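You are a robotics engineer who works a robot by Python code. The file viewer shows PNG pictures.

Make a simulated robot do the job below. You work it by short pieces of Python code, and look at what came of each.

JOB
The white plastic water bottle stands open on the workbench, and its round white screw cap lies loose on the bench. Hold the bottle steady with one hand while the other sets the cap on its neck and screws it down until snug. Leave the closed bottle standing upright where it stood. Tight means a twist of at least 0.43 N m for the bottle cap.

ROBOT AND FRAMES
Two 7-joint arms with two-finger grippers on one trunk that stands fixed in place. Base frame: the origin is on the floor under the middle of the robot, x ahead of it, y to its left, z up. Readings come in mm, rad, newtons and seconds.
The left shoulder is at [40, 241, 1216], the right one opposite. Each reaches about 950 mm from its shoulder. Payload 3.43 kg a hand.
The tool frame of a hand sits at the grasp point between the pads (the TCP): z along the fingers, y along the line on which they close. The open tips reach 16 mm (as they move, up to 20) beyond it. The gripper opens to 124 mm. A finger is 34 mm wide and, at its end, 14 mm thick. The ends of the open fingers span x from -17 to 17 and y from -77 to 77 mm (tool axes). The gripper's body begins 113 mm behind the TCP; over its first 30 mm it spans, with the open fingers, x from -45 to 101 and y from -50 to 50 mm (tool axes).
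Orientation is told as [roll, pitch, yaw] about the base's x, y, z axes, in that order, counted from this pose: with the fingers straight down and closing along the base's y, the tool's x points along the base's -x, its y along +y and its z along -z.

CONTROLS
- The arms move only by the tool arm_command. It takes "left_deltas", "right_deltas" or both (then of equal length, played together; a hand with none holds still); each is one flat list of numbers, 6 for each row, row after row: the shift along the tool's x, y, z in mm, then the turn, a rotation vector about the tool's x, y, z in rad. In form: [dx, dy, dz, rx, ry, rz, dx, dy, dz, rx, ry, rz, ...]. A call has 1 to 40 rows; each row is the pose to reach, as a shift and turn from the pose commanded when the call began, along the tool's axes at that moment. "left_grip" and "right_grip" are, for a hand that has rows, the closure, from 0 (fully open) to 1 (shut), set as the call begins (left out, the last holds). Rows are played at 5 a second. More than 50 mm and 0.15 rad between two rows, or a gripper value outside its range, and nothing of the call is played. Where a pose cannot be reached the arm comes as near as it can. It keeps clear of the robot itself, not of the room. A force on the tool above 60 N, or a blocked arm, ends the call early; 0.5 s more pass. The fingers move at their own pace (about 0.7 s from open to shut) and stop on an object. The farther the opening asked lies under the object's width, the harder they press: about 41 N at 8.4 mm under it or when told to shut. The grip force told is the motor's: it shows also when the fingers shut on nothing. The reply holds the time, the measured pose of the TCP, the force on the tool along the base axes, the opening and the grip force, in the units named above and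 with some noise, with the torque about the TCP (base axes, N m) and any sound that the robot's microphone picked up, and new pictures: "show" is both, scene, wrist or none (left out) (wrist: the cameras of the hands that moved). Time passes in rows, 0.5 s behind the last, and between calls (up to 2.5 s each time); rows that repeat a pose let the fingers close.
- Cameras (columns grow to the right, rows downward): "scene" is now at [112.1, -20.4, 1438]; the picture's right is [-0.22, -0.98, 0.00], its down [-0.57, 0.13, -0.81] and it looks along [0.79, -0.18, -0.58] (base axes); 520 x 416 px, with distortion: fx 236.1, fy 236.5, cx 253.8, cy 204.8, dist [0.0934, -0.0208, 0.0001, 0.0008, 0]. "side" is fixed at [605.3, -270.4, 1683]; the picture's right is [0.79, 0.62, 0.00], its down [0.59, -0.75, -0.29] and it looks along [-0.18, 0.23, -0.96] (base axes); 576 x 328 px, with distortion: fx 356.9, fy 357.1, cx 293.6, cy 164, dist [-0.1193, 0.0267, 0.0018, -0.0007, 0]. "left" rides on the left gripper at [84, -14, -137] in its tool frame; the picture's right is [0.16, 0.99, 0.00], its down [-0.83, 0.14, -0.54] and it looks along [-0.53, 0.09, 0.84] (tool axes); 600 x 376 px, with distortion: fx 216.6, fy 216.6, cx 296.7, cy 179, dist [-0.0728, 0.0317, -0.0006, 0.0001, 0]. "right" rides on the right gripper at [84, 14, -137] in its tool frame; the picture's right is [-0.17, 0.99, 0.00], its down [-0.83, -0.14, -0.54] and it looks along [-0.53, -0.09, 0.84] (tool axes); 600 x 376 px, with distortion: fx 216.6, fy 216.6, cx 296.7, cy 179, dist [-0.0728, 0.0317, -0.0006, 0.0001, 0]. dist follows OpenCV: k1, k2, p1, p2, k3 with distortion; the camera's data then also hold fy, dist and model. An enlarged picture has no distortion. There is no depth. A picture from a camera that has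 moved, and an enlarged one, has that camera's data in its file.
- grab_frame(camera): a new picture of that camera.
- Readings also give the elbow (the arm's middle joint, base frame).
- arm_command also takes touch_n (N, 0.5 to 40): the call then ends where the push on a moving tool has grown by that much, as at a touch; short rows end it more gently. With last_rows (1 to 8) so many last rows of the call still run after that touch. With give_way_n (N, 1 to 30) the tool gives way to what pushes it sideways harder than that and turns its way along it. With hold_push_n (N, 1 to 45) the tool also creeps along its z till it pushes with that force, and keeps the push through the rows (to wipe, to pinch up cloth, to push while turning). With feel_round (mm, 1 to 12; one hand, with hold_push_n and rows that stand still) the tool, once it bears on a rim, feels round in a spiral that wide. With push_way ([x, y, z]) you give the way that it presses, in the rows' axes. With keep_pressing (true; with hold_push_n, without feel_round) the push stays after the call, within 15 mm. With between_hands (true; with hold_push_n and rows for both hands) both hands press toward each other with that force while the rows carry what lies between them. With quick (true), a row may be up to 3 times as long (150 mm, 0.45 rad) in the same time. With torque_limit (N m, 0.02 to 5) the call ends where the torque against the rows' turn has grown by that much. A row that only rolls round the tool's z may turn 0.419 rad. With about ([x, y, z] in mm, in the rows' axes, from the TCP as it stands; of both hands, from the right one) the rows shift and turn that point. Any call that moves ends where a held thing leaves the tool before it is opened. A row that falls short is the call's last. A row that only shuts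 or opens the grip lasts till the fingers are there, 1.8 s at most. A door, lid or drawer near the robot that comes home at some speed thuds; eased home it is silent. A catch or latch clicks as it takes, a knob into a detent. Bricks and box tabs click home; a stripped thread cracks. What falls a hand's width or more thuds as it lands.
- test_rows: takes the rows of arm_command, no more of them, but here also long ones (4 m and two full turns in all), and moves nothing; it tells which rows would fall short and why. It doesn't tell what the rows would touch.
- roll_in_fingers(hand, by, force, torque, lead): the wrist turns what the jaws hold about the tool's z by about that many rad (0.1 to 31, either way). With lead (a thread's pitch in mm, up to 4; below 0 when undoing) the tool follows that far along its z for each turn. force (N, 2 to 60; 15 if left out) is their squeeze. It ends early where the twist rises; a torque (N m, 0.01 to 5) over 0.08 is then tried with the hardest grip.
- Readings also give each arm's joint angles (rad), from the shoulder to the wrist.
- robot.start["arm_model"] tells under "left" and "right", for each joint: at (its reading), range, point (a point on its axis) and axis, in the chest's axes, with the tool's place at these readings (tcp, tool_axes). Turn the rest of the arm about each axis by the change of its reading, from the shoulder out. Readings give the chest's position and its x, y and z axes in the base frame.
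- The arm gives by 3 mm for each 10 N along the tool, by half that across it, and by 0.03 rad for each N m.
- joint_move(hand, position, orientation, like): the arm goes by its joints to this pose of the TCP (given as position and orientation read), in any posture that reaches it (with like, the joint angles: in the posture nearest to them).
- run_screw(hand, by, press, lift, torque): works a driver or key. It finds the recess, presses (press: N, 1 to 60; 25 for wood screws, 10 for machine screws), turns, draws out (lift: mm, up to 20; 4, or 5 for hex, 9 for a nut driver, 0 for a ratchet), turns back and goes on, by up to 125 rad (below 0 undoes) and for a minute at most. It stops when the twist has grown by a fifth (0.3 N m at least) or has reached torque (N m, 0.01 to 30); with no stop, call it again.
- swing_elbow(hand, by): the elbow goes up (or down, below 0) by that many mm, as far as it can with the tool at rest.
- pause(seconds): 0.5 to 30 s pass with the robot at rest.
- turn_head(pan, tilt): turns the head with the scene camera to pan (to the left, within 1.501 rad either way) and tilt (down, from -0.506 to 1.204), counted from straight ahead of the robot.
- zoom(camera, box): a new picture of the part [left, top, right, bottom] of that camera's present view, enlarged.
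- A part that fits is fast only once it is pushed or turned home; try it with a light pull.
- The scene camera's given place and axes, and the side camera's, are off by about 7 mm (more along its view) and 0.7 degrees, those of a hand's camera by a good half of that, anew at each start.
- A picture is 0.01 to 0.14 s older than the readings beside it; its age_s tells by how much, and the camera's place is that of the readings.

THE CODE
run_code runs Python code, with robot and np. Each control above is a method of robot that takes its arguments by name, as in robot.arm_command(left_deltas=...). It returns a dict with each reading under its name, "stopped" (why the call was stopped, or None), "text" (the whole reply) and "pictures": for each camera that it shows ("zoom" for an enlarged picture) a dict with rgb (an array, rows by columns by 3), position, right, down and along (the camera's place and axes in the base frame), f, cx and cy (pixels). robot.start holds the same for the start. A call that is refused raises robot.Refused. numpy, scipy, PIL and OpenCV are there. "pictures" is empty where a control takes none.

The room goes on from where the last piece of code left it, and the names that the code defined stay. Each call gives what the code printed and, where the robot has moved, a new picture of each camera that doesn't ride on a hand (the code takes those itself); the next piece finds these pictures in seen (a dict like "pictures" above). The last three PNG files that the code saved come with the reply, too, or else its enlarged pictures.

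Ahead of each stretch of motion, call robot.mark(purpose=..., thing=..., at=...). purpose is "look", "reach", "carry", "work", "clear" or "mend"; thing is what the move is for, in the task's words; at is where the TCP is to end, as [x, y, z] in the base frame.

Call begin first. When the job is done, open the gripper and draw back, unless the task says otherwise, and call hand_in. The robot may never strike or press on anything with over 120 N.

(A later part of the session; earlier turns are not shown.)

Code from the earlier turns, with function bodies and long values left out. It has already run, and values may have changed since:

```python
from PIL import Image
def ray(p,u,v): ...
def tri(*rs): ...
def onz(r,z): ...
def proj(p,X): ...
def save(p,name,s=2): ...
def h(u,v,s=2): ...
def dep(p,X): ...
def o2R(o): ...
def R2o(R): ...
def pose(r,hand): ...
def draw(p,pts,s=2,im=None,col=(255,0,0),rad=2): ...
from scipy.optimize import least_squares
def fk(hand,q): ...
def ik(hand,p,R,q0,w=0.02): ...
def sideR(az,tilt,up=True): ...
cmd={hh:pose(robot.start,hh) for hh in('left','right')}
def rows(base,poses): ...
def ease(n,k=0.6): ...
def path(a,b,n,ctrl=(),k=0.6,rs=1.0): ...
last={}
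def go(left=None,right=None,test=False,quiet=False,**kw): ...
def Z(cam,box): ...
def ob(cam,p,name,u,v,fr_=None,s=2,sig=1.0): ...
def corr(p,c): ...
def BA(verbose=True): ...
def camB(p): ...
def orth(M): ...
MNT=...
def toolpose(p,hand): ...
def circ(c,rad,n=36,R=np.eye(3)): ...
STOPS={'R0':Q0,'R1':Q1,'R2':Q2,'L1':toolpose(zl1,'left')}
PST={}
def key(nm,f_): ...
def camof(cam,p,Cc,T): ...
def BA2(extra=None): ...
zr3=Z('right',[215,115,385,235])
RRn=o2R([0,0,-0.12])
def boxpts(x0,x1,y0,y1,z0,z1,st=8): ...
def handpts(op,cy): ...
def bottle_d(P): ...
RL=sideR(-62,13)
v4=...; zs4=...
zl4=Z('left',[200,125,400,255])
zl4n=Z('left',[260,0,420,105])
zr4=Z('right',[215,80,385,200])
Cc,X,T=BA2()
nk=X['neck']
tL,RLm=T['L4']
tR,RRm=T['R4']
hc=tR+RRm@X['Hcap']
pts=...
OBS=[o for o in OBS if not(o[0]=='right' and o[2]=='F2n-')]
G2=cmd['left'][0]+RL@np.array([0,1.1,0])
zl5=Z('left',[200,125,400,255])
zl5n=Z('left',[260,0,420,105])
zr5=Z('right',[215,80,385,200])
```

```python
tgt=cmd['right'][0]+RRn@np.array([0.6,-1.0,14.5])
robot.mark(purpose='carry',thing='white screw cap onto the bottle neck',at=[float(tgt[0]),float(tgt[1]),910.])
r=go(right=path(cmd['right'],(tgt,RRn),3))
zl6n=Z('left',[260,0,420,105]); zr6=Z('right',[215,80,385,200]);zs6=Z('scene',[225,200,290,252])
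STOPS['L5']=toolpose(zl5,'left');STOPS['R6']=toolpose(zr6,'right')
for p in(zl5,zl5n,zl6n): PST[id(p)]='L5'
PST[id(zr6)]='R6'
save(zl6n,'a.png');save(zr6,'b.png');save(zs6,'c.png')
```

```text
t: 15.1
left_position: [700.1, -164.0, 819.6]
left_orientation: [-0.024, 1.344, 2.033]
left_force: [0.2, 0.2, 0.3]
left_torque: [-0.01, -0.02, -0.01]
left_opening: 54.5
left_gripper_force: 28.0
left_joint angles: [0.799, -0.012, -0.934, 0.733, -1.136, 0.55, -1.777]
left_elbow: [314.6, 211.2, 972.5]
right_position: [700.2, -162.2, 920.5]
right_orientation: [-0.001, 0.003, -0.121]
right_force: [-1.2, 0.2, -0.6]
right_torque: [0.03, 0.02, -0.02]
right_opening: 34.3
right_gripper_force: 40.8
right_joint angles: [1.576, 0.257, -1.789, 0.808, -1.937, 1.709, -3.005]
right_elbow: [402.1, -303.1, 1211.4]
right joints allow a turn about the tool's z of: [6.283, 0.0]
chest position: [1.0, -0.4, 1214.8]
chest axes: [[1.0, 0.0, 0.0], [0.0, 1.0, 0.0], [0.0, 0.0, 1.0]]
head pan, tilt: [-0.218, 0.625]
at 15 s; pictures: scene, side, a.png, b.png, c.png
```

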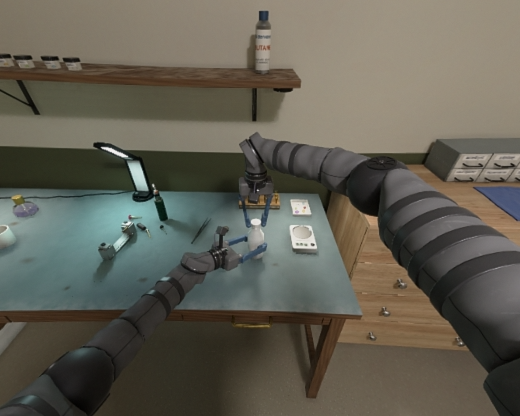

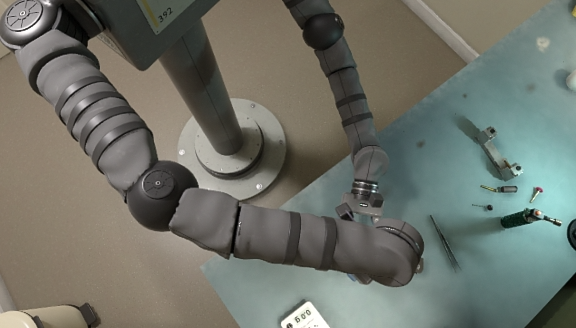

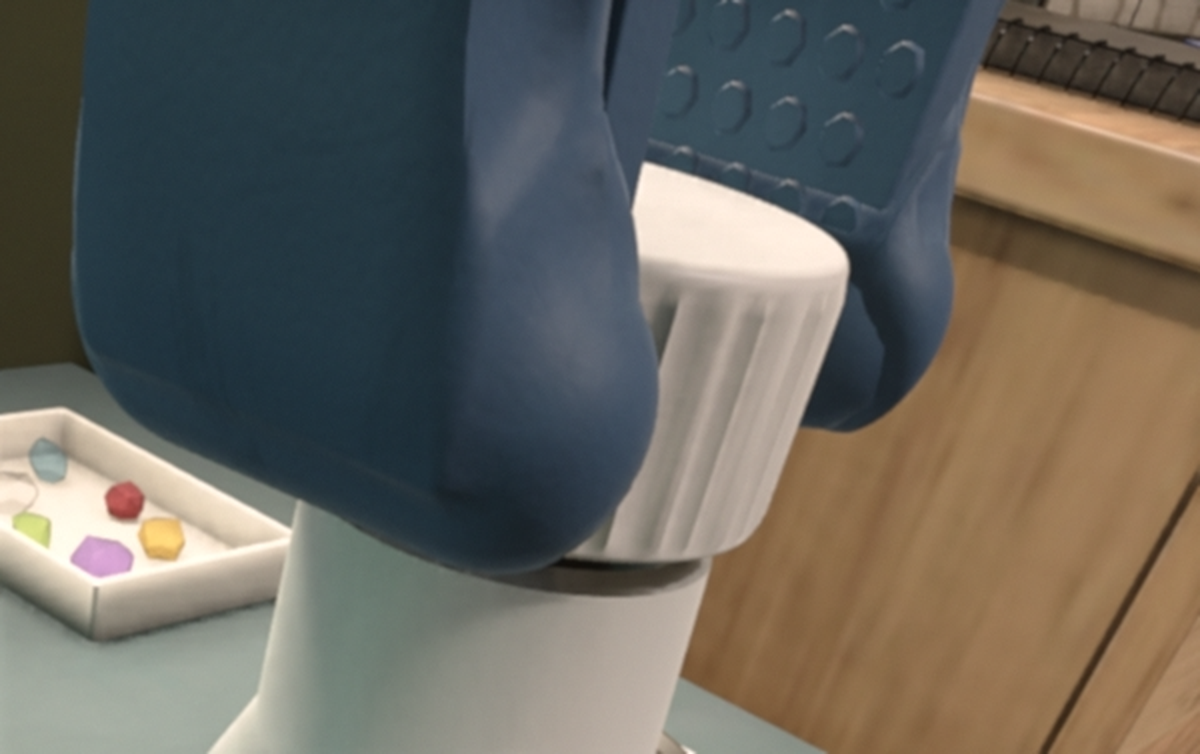

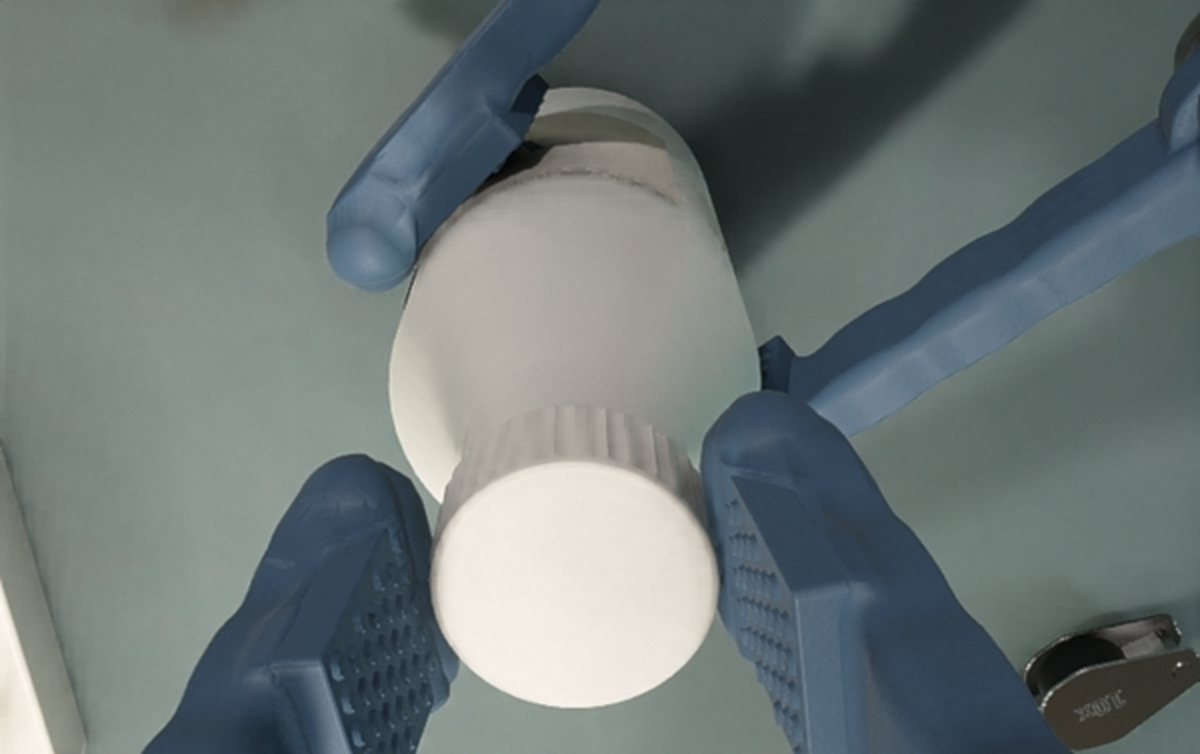

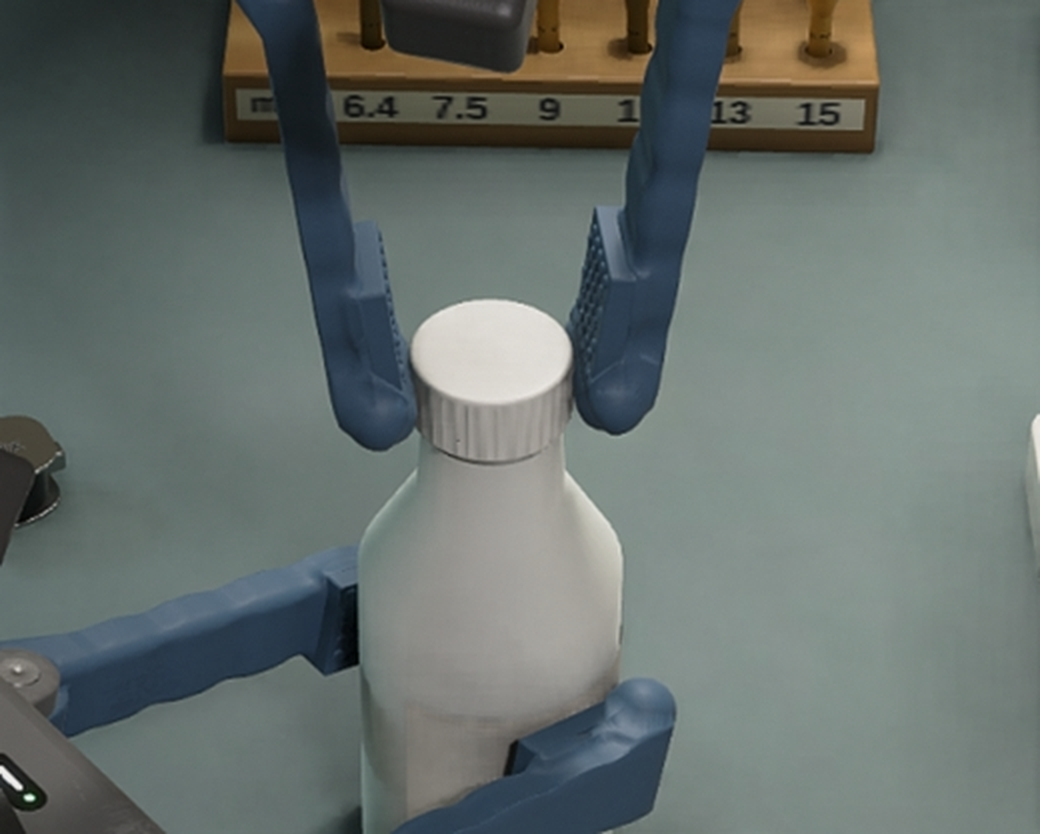

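```python
p0=cmd['right'][0].copy()
ps=[(p0+np.array([0.4,0.05,-d]),RRn) for d in np.arange(2.5,18,2.5)]
r=go(right=ps,touch_n=4)
zl7=Z('left',[260,20,420,125]); zs7=Z('scene',[225,200,290,252]); zr7=Z('right',[215,80,385,200])
save(zl7,'a.png');save(zr7,'b.png');save(zs7,'c.png')
```

```text
t: 17.2
left_position: [700.0, -164.0, 819.6]
left_orientation: [-0.021, 1.344, 2.036]
left_force: [0.6, -0.1, 0.3]
left_torque: [0.01, -0.04, 0.03]
left_opening: 54.5
left_gripper_force: 28.3
left_joint angles: [0.799, -0.014, -0.932, 0.733, -1.136, 0.55, -1.778]
left_elbow: [314.6, 211.2, 972.5]
right_position: [700.1, -163.4, 907.3]
right_orientation: [-0.001, 0.003, -0.121]
right_force: [0.2, 0.5, 0.9]
right_torque: [0.01, -0.03, 0.02]
right_opening: 34.3
right_gripper_force: 41.1
right_joint angles: [1.557, 0.255, -1.789, 0.799, -1.936, 1.686, -2.998]
right_elbow: [399.5, -304.6, 1205.1]
right joints allow a turn about the tool's z of: [6.283, 0.0]
chest position: [1.0, -0.4, 1214.8]
chest axes: [[1.0, 0.0, 0.0], [0.0, 1.0, 0.0], [0.0, 0.0, 1.0]]
head pan, tilt: [-0.218, 0.625]
stopped in row 7 (right hand): the force on the tool changed by as much as was asked; the commanded pose now lies on the row's line, as far along as the tool got
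at 17 s; pictures: scene, side, a.png, b.png, c.png
```

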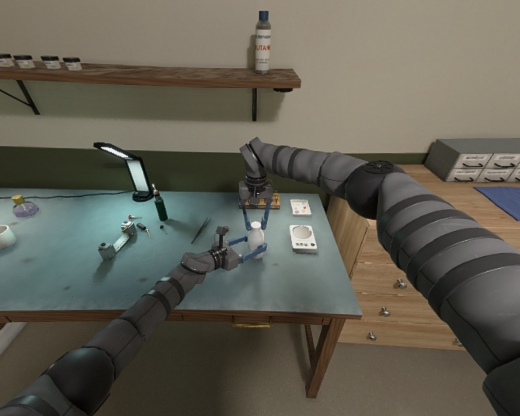

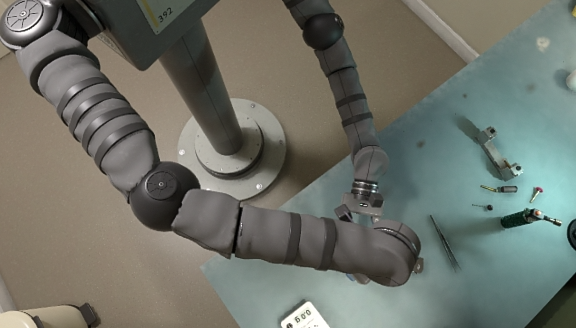

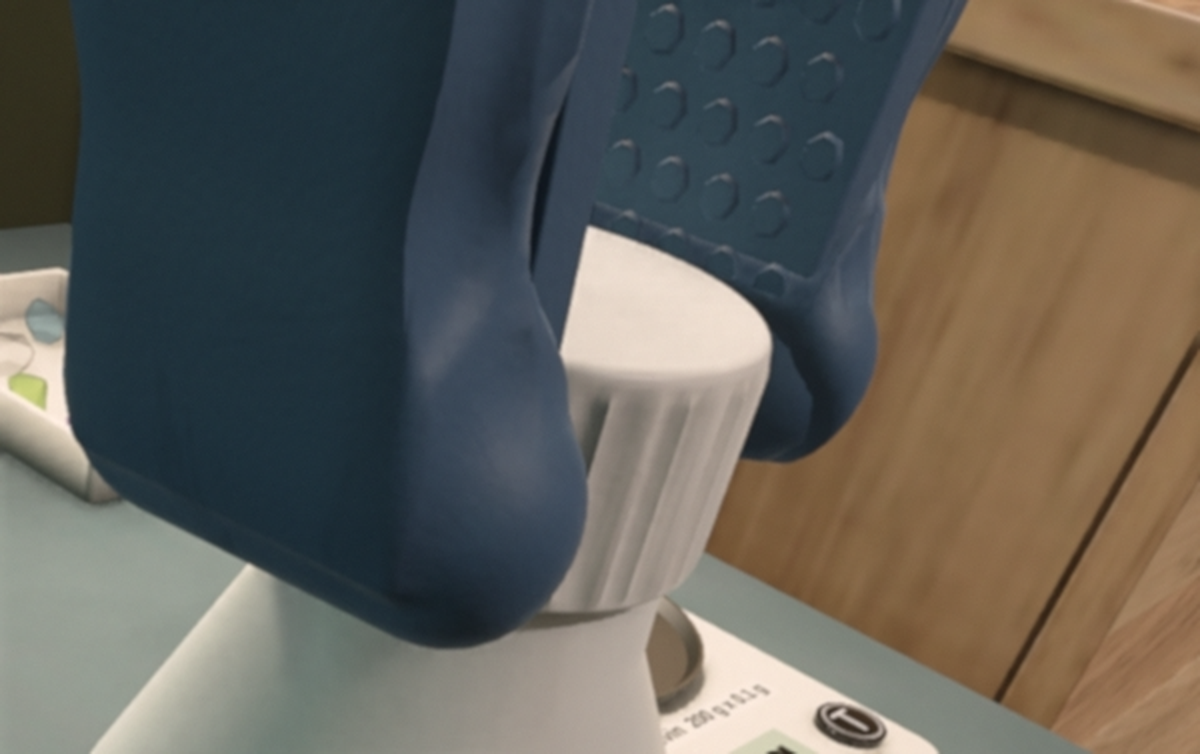

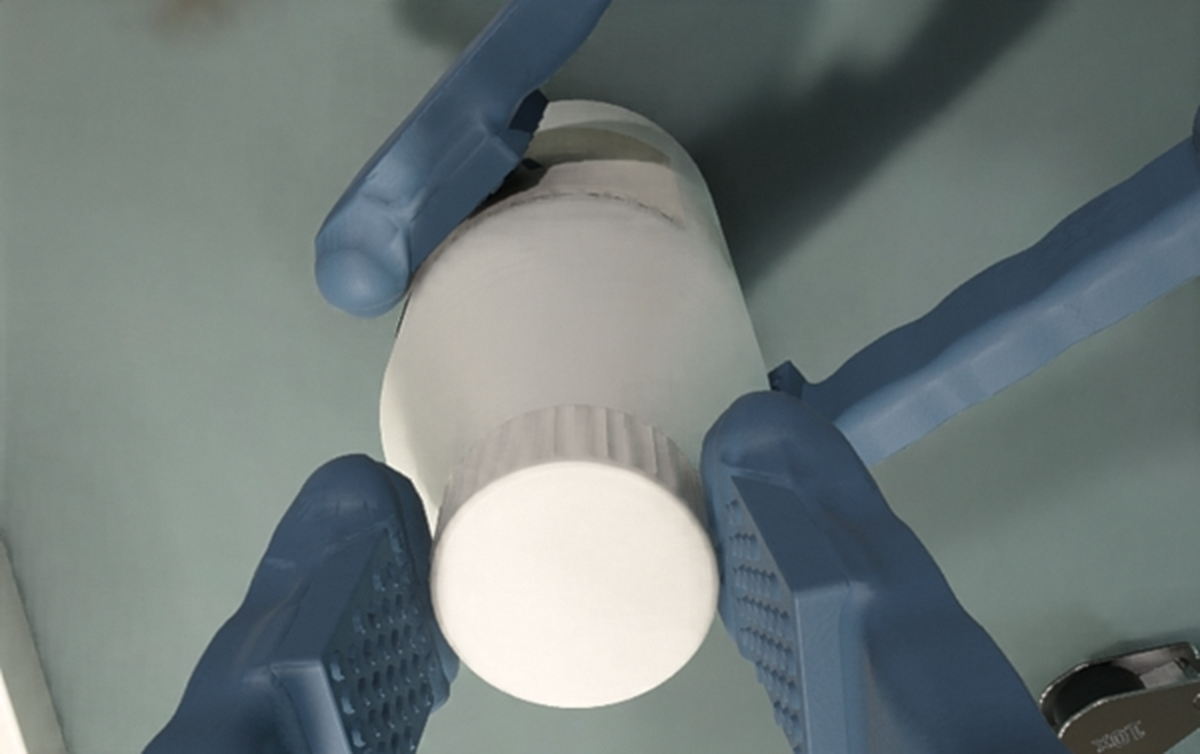

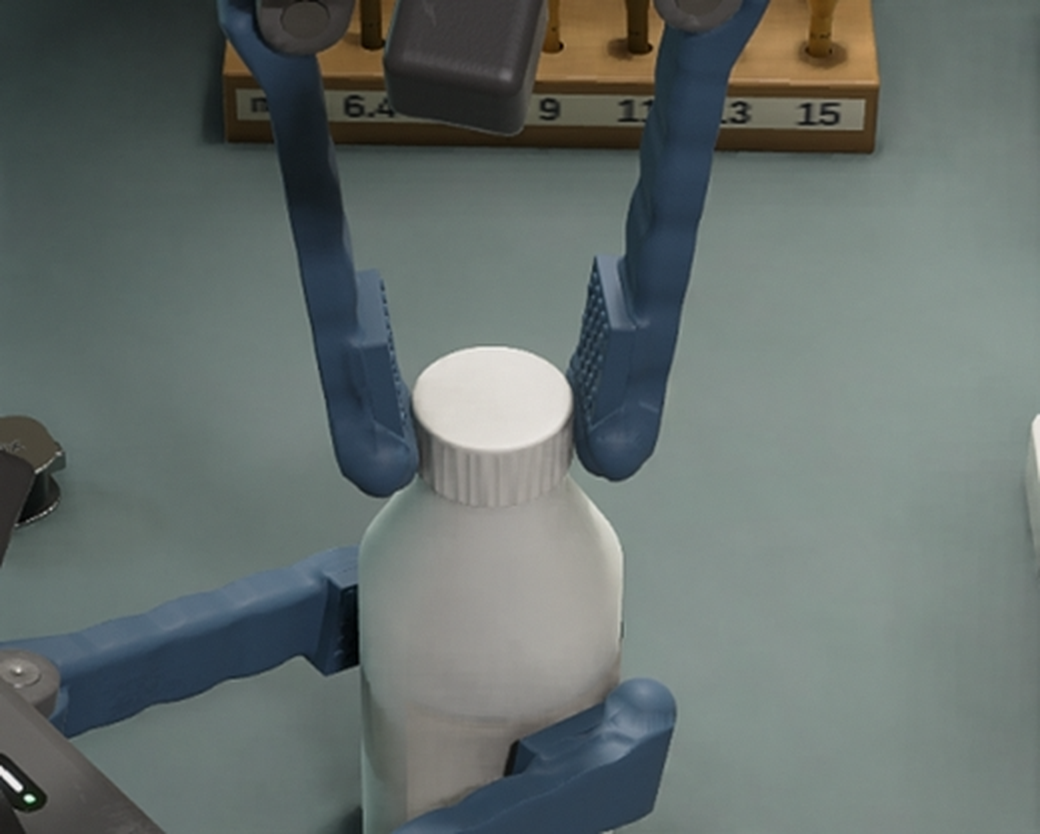

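```python
from scipy.ndimage import map_coordinates, gaussian_filter
def toolcam(p,hand):
    q=dict(p);q['position']=MNT[hand][0].copy();q['right'],q['down'],q['along']=MNT[hand][1].T
    return corr(q,Cc[hand])
def edgefit(q,c0,rad,fixz=None):
    g=gaussian_filter(q['rgb'].astype(float).mean(2),.7)
    uv=proj(q,circ(c0,rad,72));cen=uv.mean(0);E=[]
    for u in uv:
        nrm=(u-cen)/np.linalg.norm(u-cen);s=np.arange(-6,6.01,.25)
        v=map_coordinates(g,[u[1]+s*nrm[1],u[0]+s*nrm[0]],order=1);d=np.gradient(v)
        E.append(u+s[np.argmin(d)]*nrm)
    P=np.array([onz(ray(q,*e),c0[2]) for e in E])
    s=least_squares(lambda x:np.hypot(P[:,0]-x[0],P[:,1]-x[1])-x[2],[c0[0],c0[1],rad],loss='soft_l1',f_scale=.2)
    return s.x,np.std(s.fun)
for z in(6,6.5,7,7.5): print(z,edgefit(toolcam(zr7,'right'),[-.8,0,z],17),edgefit(toolcam(zr3,'right'),[-.8,0,z],17))
ang=np.cumsum([.1,.2]+[.25]*14+[.2,.15]+[.1]*20)
rw=[float(x) for a in ang for x in(0,0,0,0,0,a)]
print(ang[-1],len(ang),robot.test_rows(right_deltas=rw)['text'])
try: print(robot.test_rows(right_deltas=rw,about=[-.7,0,0])['text'])
except Exception as e: print(e)
```

```text
6 (array([-0.911, -0.246, 17.133]), np.float64(0.07399216761481918)) (array([-0.778, -0.158, 17.22 ]), np.float64(0.15422438283180837))
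6.5 (array([-1.207, -0.286, 17.208]), np.float64(0.06933228640770747)) (array([-1.082, -0.191, 17.267]), np.float64(0.2269165936807491))
7 (array([-1.491, -0.346, 17.261]), np.float64(0.06967571027788937)) (array([-1.376, -0.26 , 17.334]), np.float64(0.24666086324263173))
7.5 (array([-1.798, -0.401, 17.322]), np.float64(0.07276725720267084)) (array([-1.681, -0.307, 17.393]), np.float64(0.2660389738575024))
6.149999999999993 38 every row is in reach
every row is in reach
at 17 s; pictures: scene, side
```

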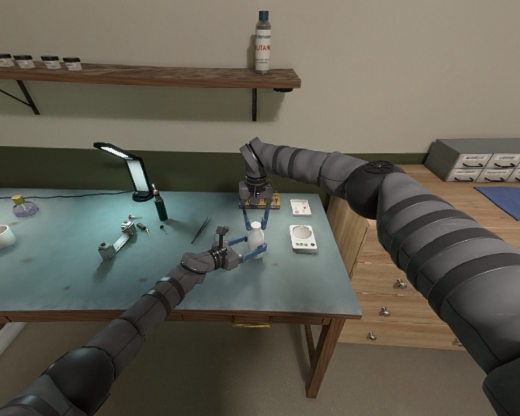

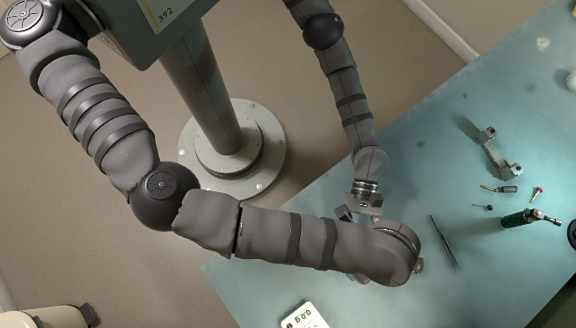

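```python
AB=[-1.0,-0.1,0.]
zl7b=Z('left',[200,125,400,255])
robot.mark(purpose='work',thing='white screw cap (screw it down clockwise)',at=[700.,-163.,905.])
def turn(steps,**kw):
    rw=[float(x) for a in np.cumsum(steps) for x in(0,0,0,0,0,a)]
    r=robot.arm_command(right_deltas=rw,about=AB,**kw);print(r['text']);last.update(r);return r
try: r=turn([0,.05,.12]+[.2]*17+[.15]+[.1]*19,hold_push_n=6,torque_limit=0.25)
except robot.Refused as e:
    print(e)
    r=turn([0,.07]+[.148]*25+[.1]*13,hold_push_n=6,torque_limit=0.25)
zl8=Z('left',[200,20,440,255]); zs8=Z('scene',[225,200,290,252]); zr8=Z('right',[215,80,385,200])
save(zl8,'a.png');save(zr8,'b.png');save(zs8,'c.png')
```

```text
t: 23.6
left_position: [702.5, -164.6, 819.1]
left_orientation: [-0.027, 1.342, 2.027]
left_force: [-0.2, -0.5, 0.8]
left_torque: [0.05, -0.05, 0.42]
left_opening: 53.0
left_gripper_force: 23.4
left_joint angles: [0.801, -0.016, -0.934, 0.728, -1.136, 0.55, -1.78]
left_elbow: [316.6, 208.4, 975.5]
right_position: [700.5, -164.9, 904.7]
right_orientation: [0.006, -0.007, 1.766]
right_force: [-0.1, 0.4, 0.5]
right_torque: [-0.01, 0.07, -0.34]
right_opening: 34.3
right_gripper_force: 39.8
right_joint angles: [1.447, 0.258, -1.504, 0.784, -2.25, 1.831, 1.323]
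right_elbow: [400.0, -303.7, 1172.9]
right joints allow a turn about the tool's z of: [1.92, -4.363]
chest position: [1.0, -0.4, 1214.8]
chest axes: [[1.0, -0.0001, 0.0], [0.0001, 1.0, 0.0], [0.0, 0.0, 1.0]]
head pan, tilt: [-0.218, 0.625]
stopped in row 30 (right hand): the torque grew by the amount asked; the commanded pose is now the measured one
at 24 s; pictures: scene, side, a.png, b.png, c.png
```

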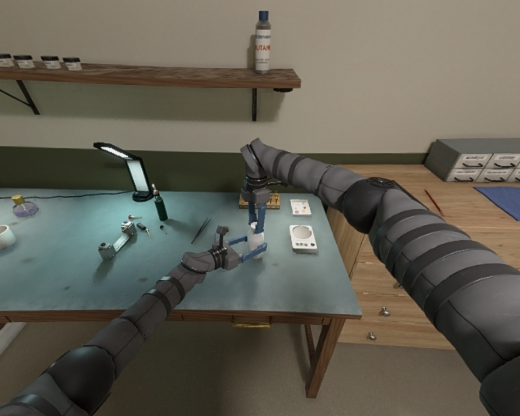

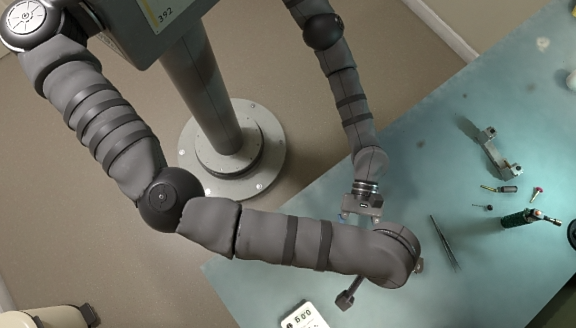

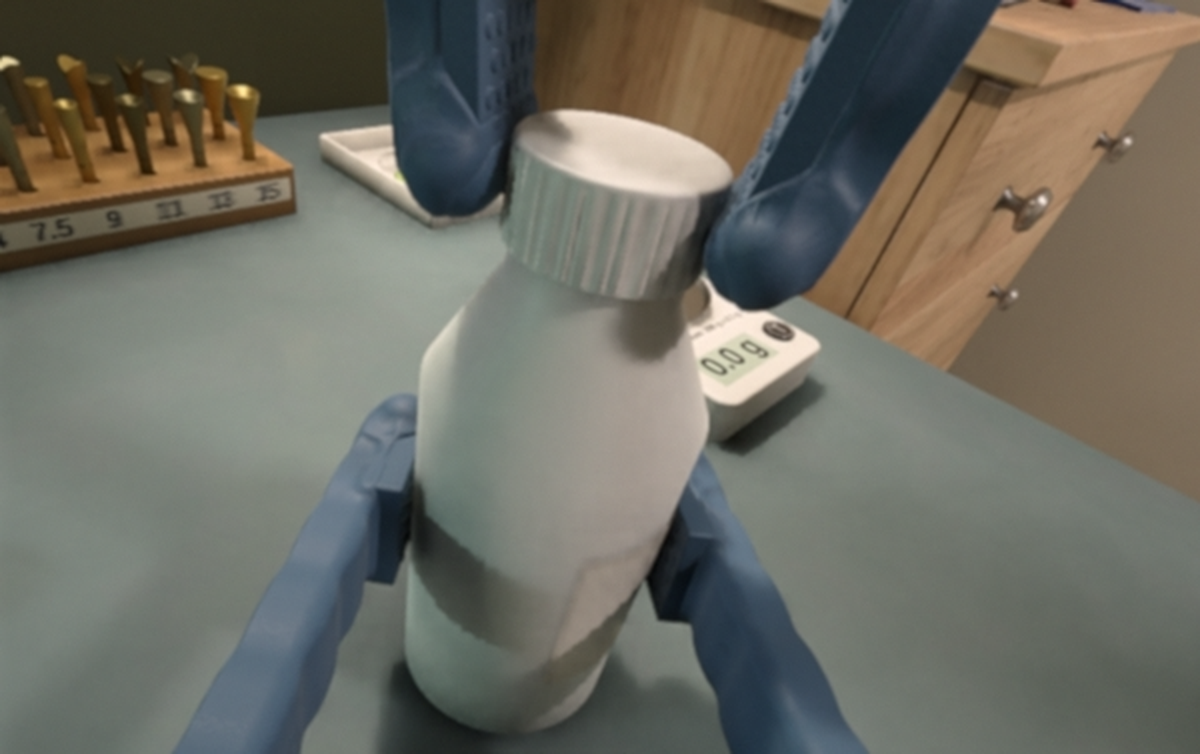

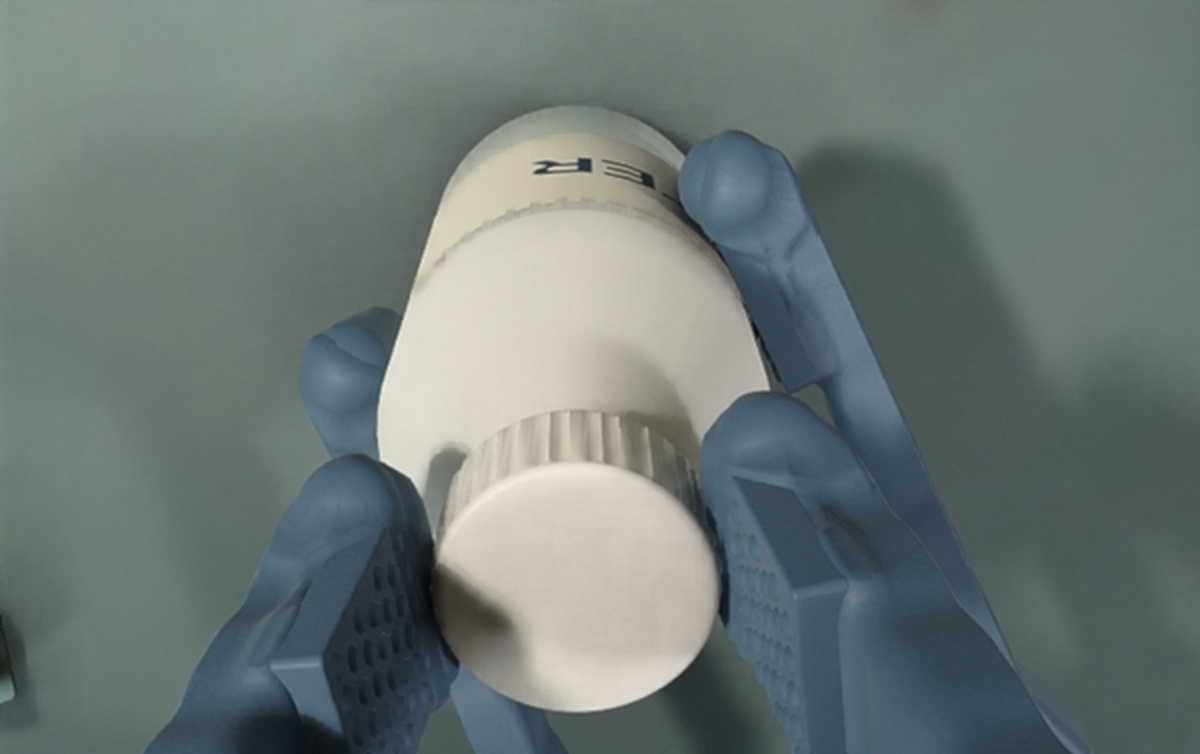

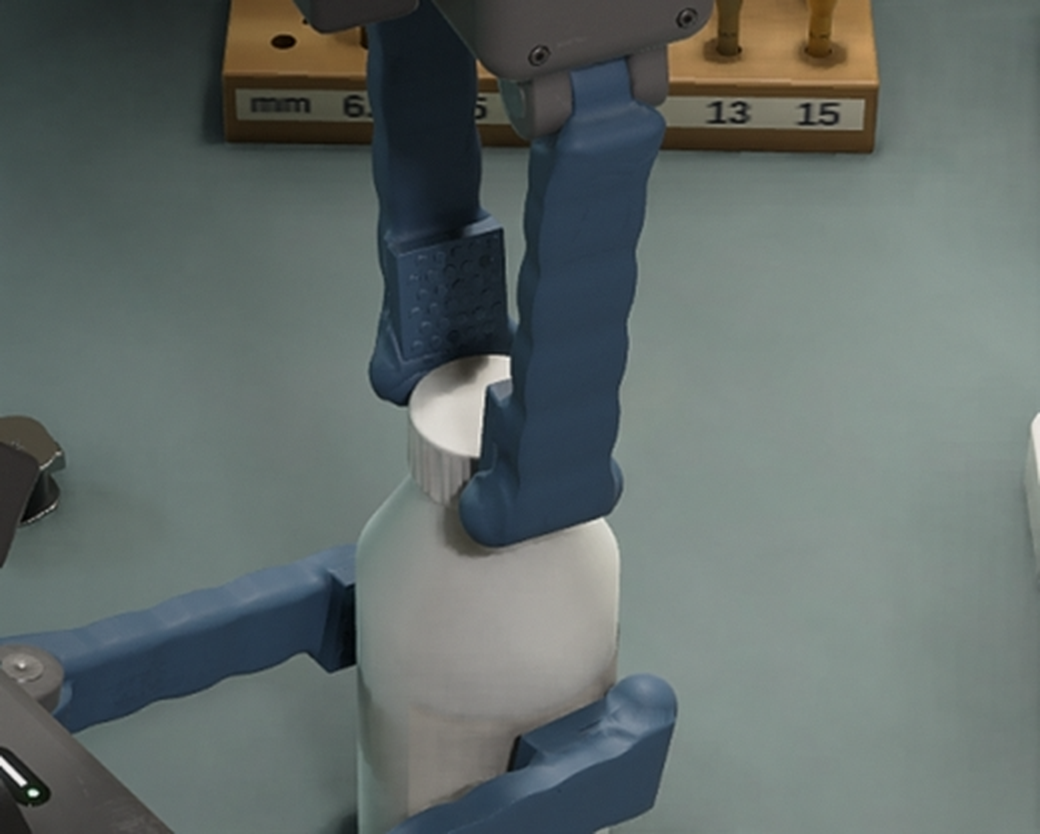

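```python
steps=[0,0]+[.02]*20
rw=[float(x) for a in np.cumsum(steps) for x in(0,0,0.5*a,0,0,a)]
r=robot.arm_command(right_deltas=rw,left_deltas=[0.]*len(rw),left_grip=0.66,torque_limit=0.22);print(r['text']);r9=r
zl9=Z('left',[200,20,440,255]); zs9=Z('scene',[225,200,290,252]); zr9=Z('right',[215,80,385,200])
save(zl9,'a.png');save(zr9,'b.png');save(zs9,'c.png')
```

```text
t: 25.4
left_position: [700.6, -163.5, 818.5]
left_orientation: [-0.033, 1.341, 2.015]
left_force: [0.3, -1.2, 1.0]
left_torque: [-0.01, -0.04, 0.1]
left_opening: 53.0
left_gripper_force: 39.9
left_joint angles: [0.806, -0.016, -0.934, 0.719, -1.136, 0.565, -1.789]
left_elbow: [316.5, 208.4, 977.8]
right_position: [700.4, -164.6, 904.8]
right_orientation: [0.002, -0.006, 1.744]
right_force: [-0.6, 0.1, 0.5]
right_torque: [0.01, 0.01, -0.05]
right_opening: 34.3
right_gripper_force: 40.1
right_joint angles: [1.447, 0.26, -1.503, 0.787, -2.25, 1.831, 1.347]
right_elbow: [400.5, -306.7, 1174.5]
left joints allow a turn about the tool's z of: [1.222, -5.76]
right joints allow a turn about the tool's z of: [1.745, -4.363]
chest position: [0.9, -0.4, 1214.8]
chest axes: [[1.0, 0.0, 0.0001], [0.0, 1.0, 0.0], [-0.0001, 0.0, 1.0]]
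head pan, tilt: [-0.218, 0.625]
stopped in row 7 (right hand): the torque grew by the amount asked; the commanded pose is now the measured one
at 25 s; pictures: scene, side, a.png, b.png, c.png
```

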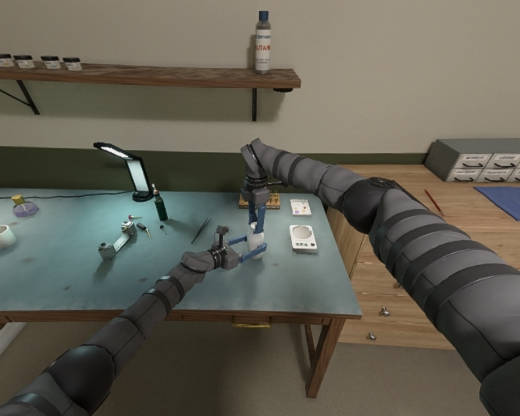

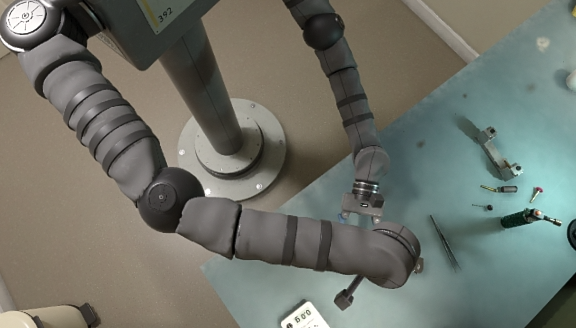

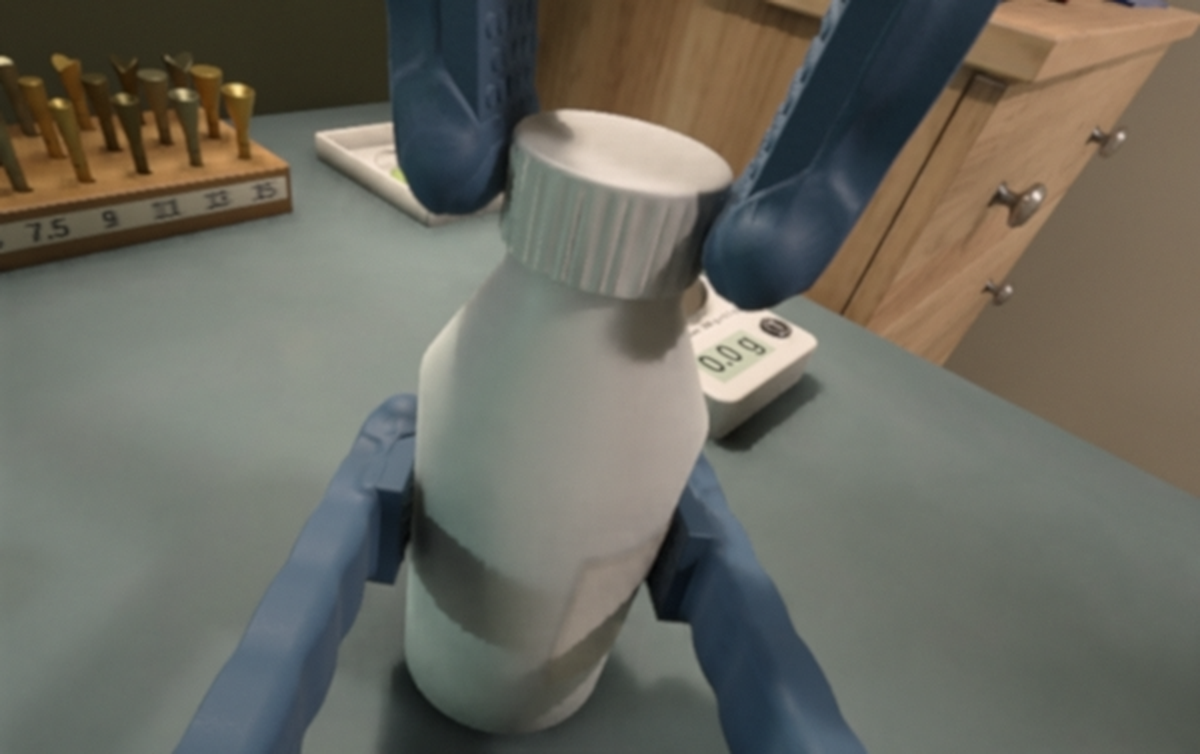

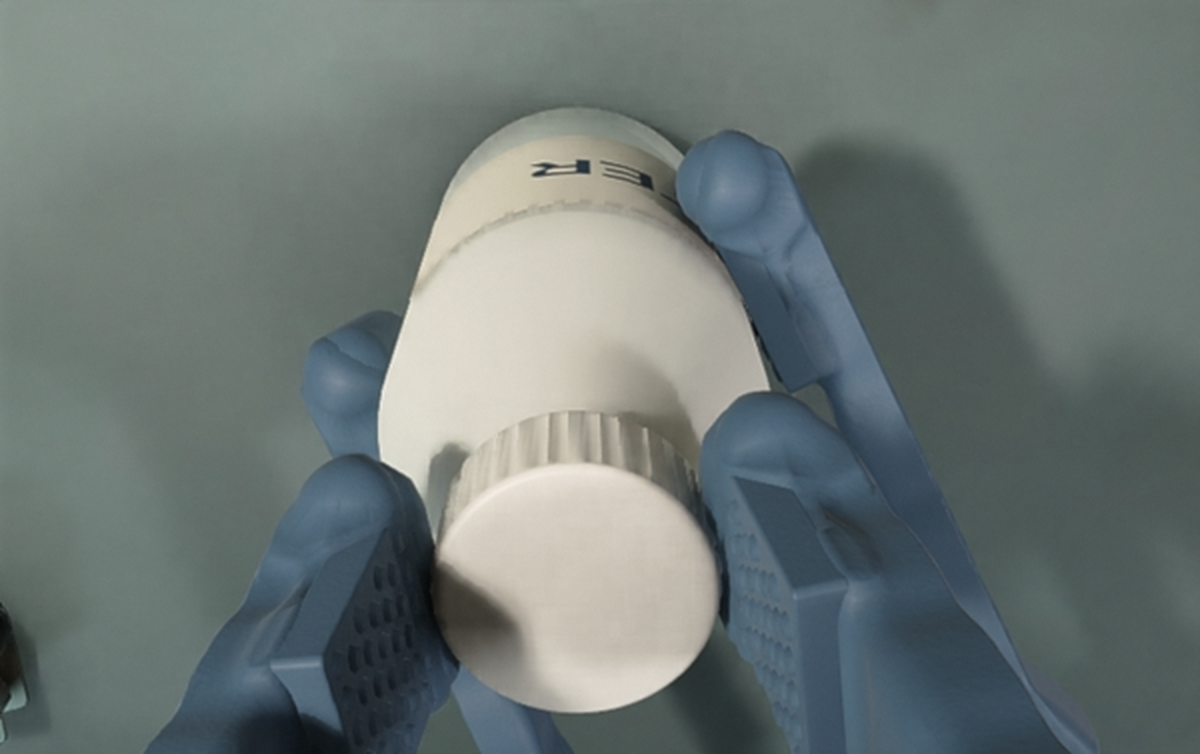

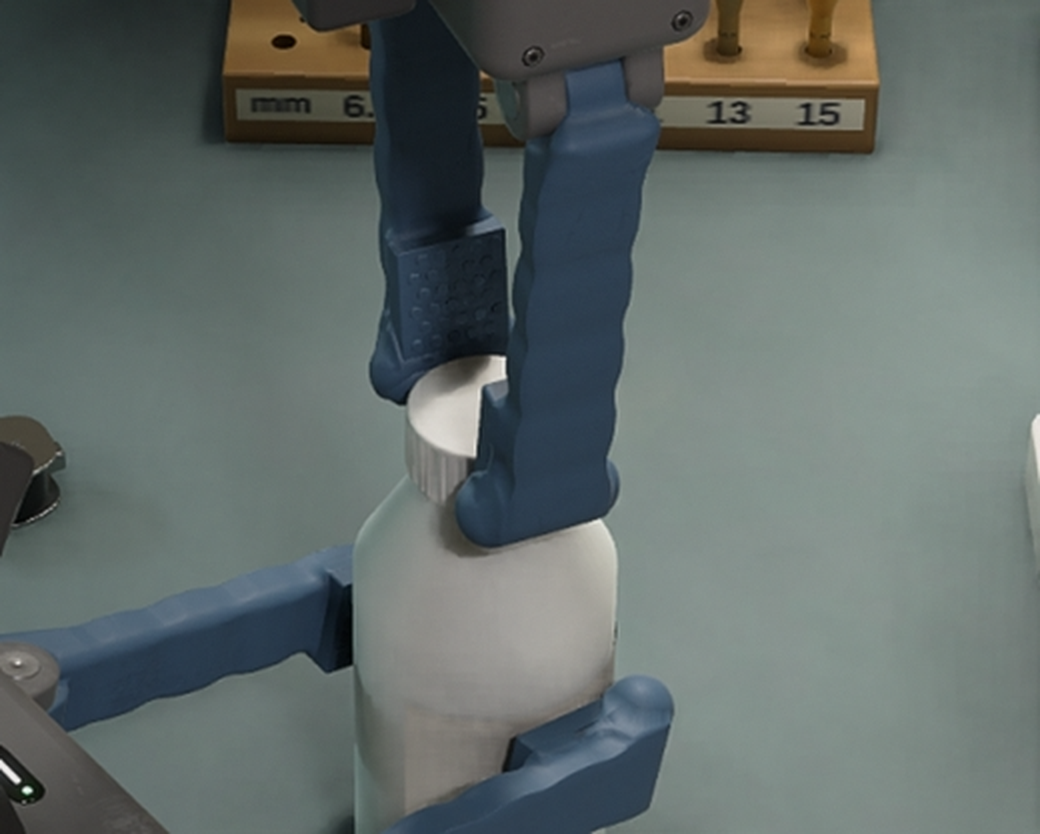

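```python
steps=[.012]*3+[.008]*37
rw=[float(x) for a in np.cumsum(steps) for x in(0,0,0.5*a,0,0,a)]
r=robot.arm_command(right_deltas=rw,torque_limit=0.66);print(r['text']);r10=r
zl10=Z('left',[200,20,440,255]); zs10=Z('scene',[225,200,290,252]); zr10=Z('right',[215,80,385,200])
save(zl10,'a.png');save(zr10,'b.png');save(zs10,'c.png')
```

```text
t: 33.1
left_position: [699.7, -162.8, 818.5]
left_orientation: [-0.002, 1.342, 2.018]
left_force: [1.5, -0.4, 0.2]
left_torque: [-0.01, 0.09, -0.13]
left_opening: 53.0
left_gripper_force: 40.0
left_joint angles: [0.82, -0.023, -0.932, 0.688, -1.131, 0.616, -1.82]
left_elbow: [318.5, 210.0, 982.6]
right_position: [701.1, -163.9, 905.0]
right_orientation: [0.007, -0.004, 1.501]
right_force: [-0.7, -0.3, -0.2]
right_torque: [-0.02, 0.02, 0.18]
right_opening: 33.8
right_gripper_force: 39.7
right_joint angles: [1.44, 0.257, -1.484, 0.782, -2.272, 1.845, 1.58]
right_elbow: [401.3, -304.6, 1171.6]
right joints allow a turn about the tool's z of: [1.571, -4.538]
chest position: [1.1, -0.4, 1214.8]
chest axes: [[1.0, 0.0, -0.0001], [0.0, 1.0, 0.0], [0.0001, 0.0, 1.0]]
head pan, tilt: [-0.218, 0.625]
stopped in row 33 (right hand): the torque grew by the amount asked; the commanded pose is now the measured one
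at 33 s; pictures: scene, side, a.png, b.png, c.png
```

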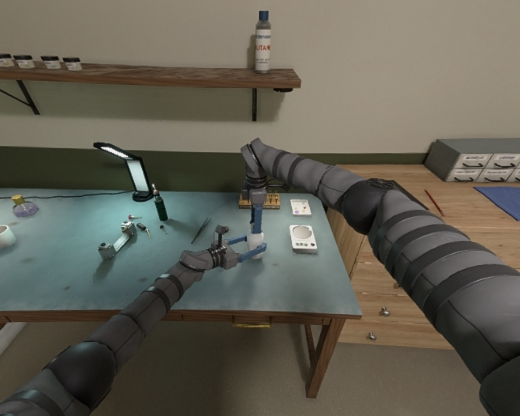

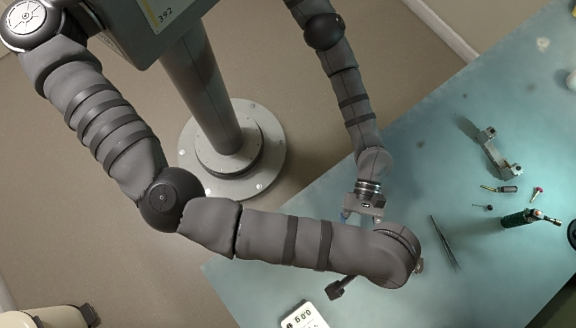

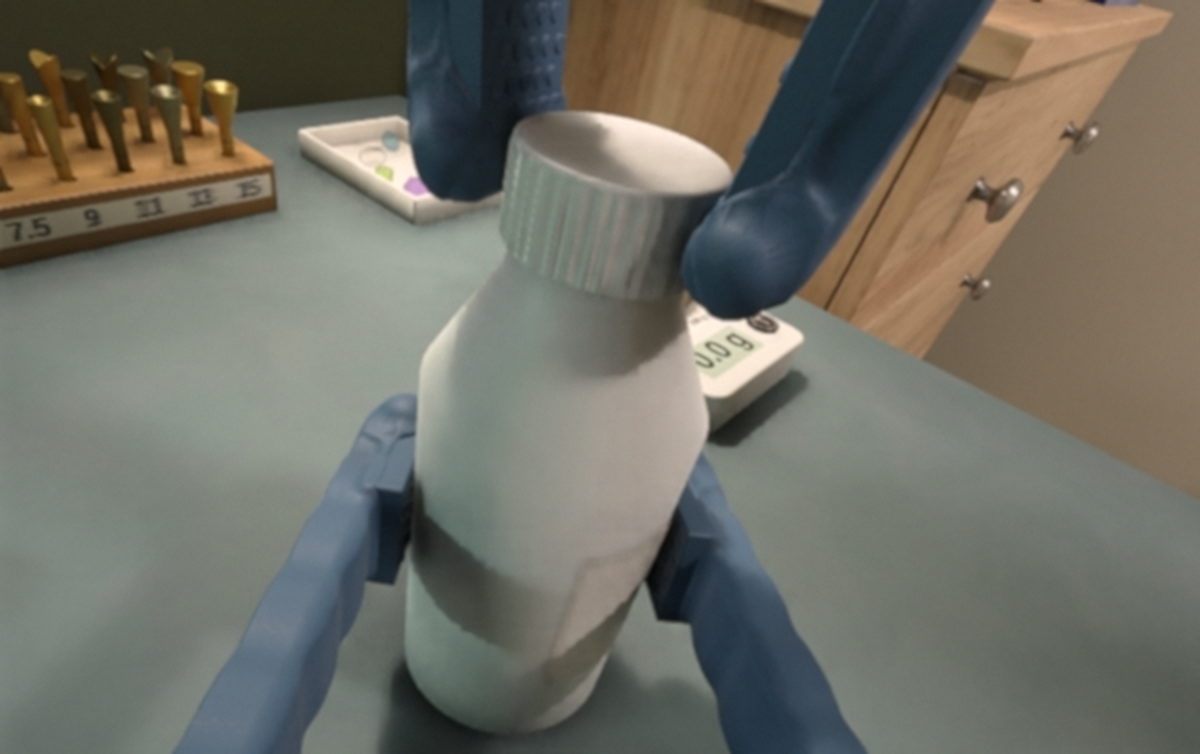

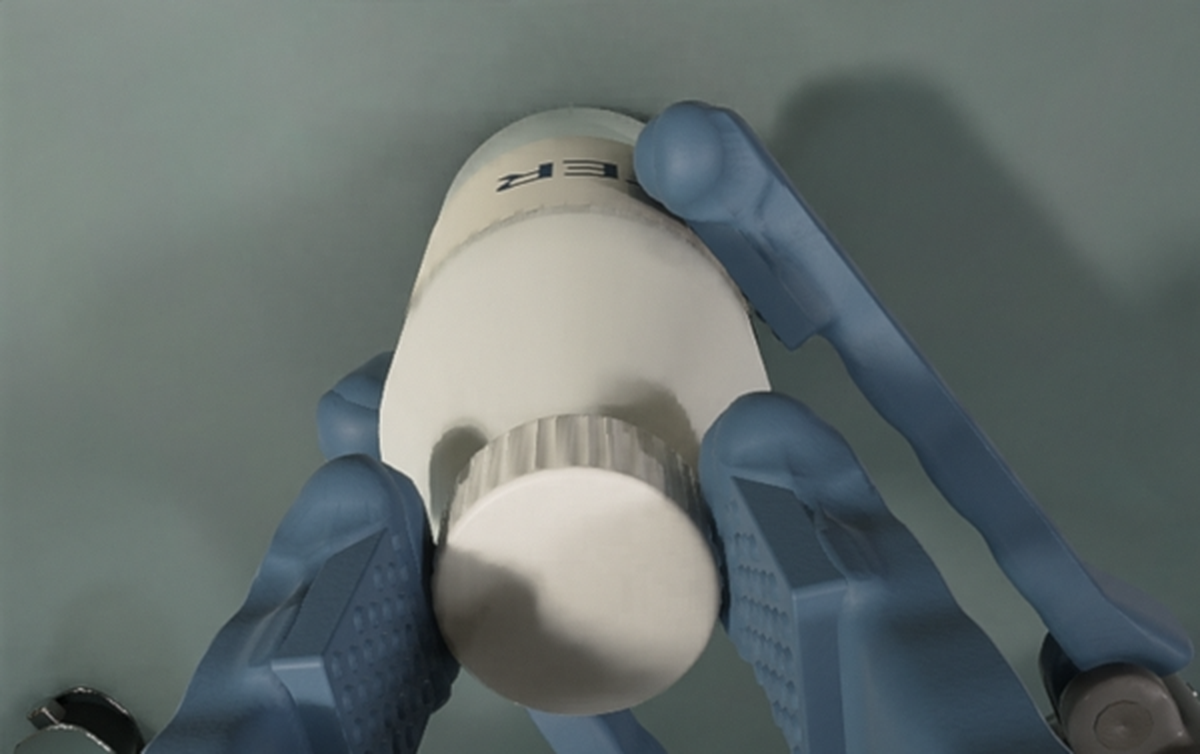

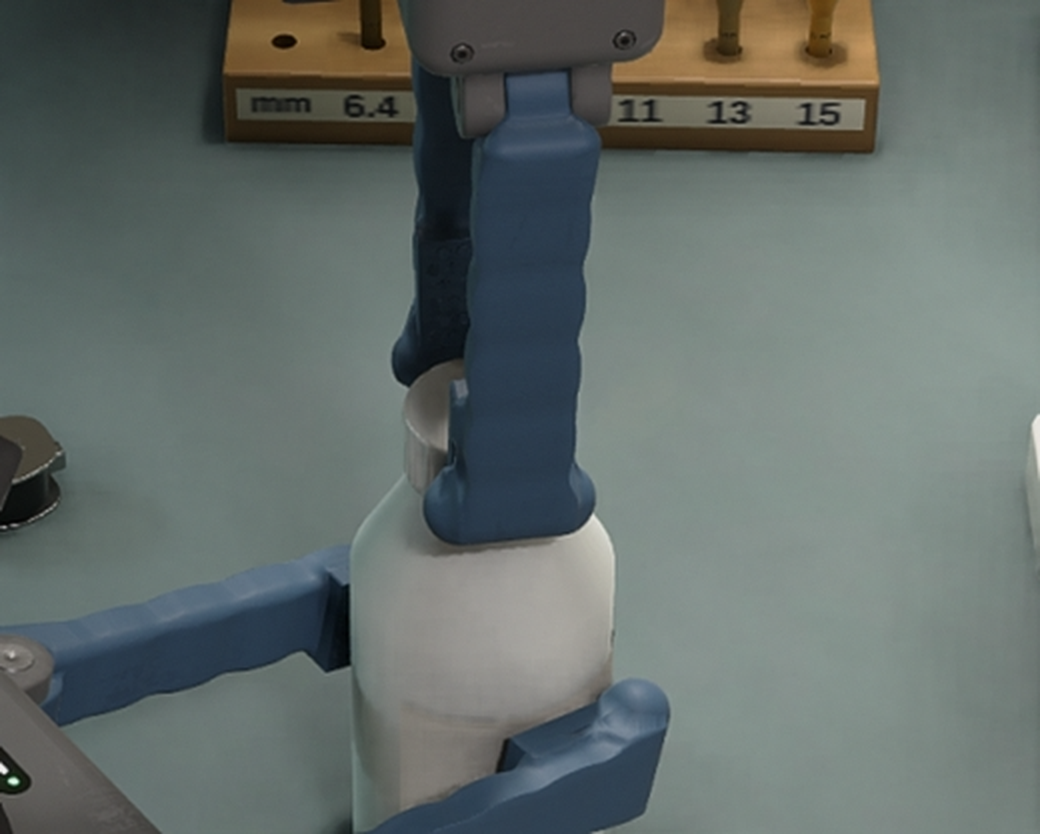

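```python
cmd['right']=pose(r10,'right');cmd['left']=pose(r10,'left')
pR_,RR_=cmd['right'];pL_,RL_=cmd['left']
up=pR_+[0,0,55]
robot.mark(purpose='clear',thing='white screw cap',at=[float(x) for x in up])
r=go(right=[cmd['right']]*3+path(cmd['right'],(up,RR_),4),right_grip=0.5,quiet=True)
print(r['stopped'],r['right_position'],r['right_opening'],r['right_force'],r['left_force'],r['left_torque'])
if not r['stopped'] and r['right_opening']>55:
    endL=pL_-190*RL_[:,2]+[0,0,25]
    pl=[cmd['left']]*3+path(cmd['left'],(endL,RL_),9,ctrl=[pL_-100*RL_[:,2]])
    pr=path(cmd['right'],(np.array([590,-250,1050.]),RR_),12,ctrl=[up+[-10,-10,70]])
    t=go(pl,pr,test=True);print(t)
    if 'every row' in t:
        robot.mark(purpose='clear',thing='closed water bottle',at=[float(x) for x in endL])
        r=go(pl,pr,left_grip=0.15)
zsF=Z('scene',[220,210,295,285]);zdF=Z('side',[315,220,380,285]);zlF=Z('left',[240,55,390,175])
save(zsF,'a.png');save(zdF,'b.png');save(zlF,'c.png')
```

```text
None [700.1, -165.2, 959.1] 61.7 [-0.7, -0.1, -0.8] [-0.5, 0.7, 0.2] [-0.03, -0.06, 0.03]
every row is in reach
t: 38.6
left_position: [617.9, 4.1, 888.0]
left_orientation: [-0.006, 1.34, 2.021]
left_force: [-0.9, -0.6, 0.4]
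left_torque: [0.01, -0.02, 0.04]
left_opening: 105.2
left_gripper_force: 0.1
left_joint angles: [0.724, 0.616, -1.066, 1.538, -1.206, 0.431, -1.295]
left_elbow: [259.9, 431.3, 987.6]
right_position: [589.0, -249.2, 1048.6]
right_orientation: [0.007, -0.006, 1.501]
right_force: [0.6, 0.2, 0.1]
right_torque: [0.03, 0.0, -0.03]
right_opening: 61.7
right_gripper_force: 0.1
right_joint angles: [1.663, 0.721, -1.497, 1.489, -2.229, 2.117, 1.689]
right_elbow: [331.9, -462.2, 1244.3]
left joints allow a turn about the tool's z of: [1.745, -6.283]
right joints allow a turn about the tool's z of: [1.571, -4.712]
chest position: [1.0, -0.3, 1214.8]
chest axes: [[1.0, 0.0, 0.0], [0.0, 1.0, -0.0001], [0.0, 0.0001, 1.0]]
head pan, tilt: [-0.218, 0.625]
at 39 s; pictures: scene, side, a.png, b.png, c.png
```

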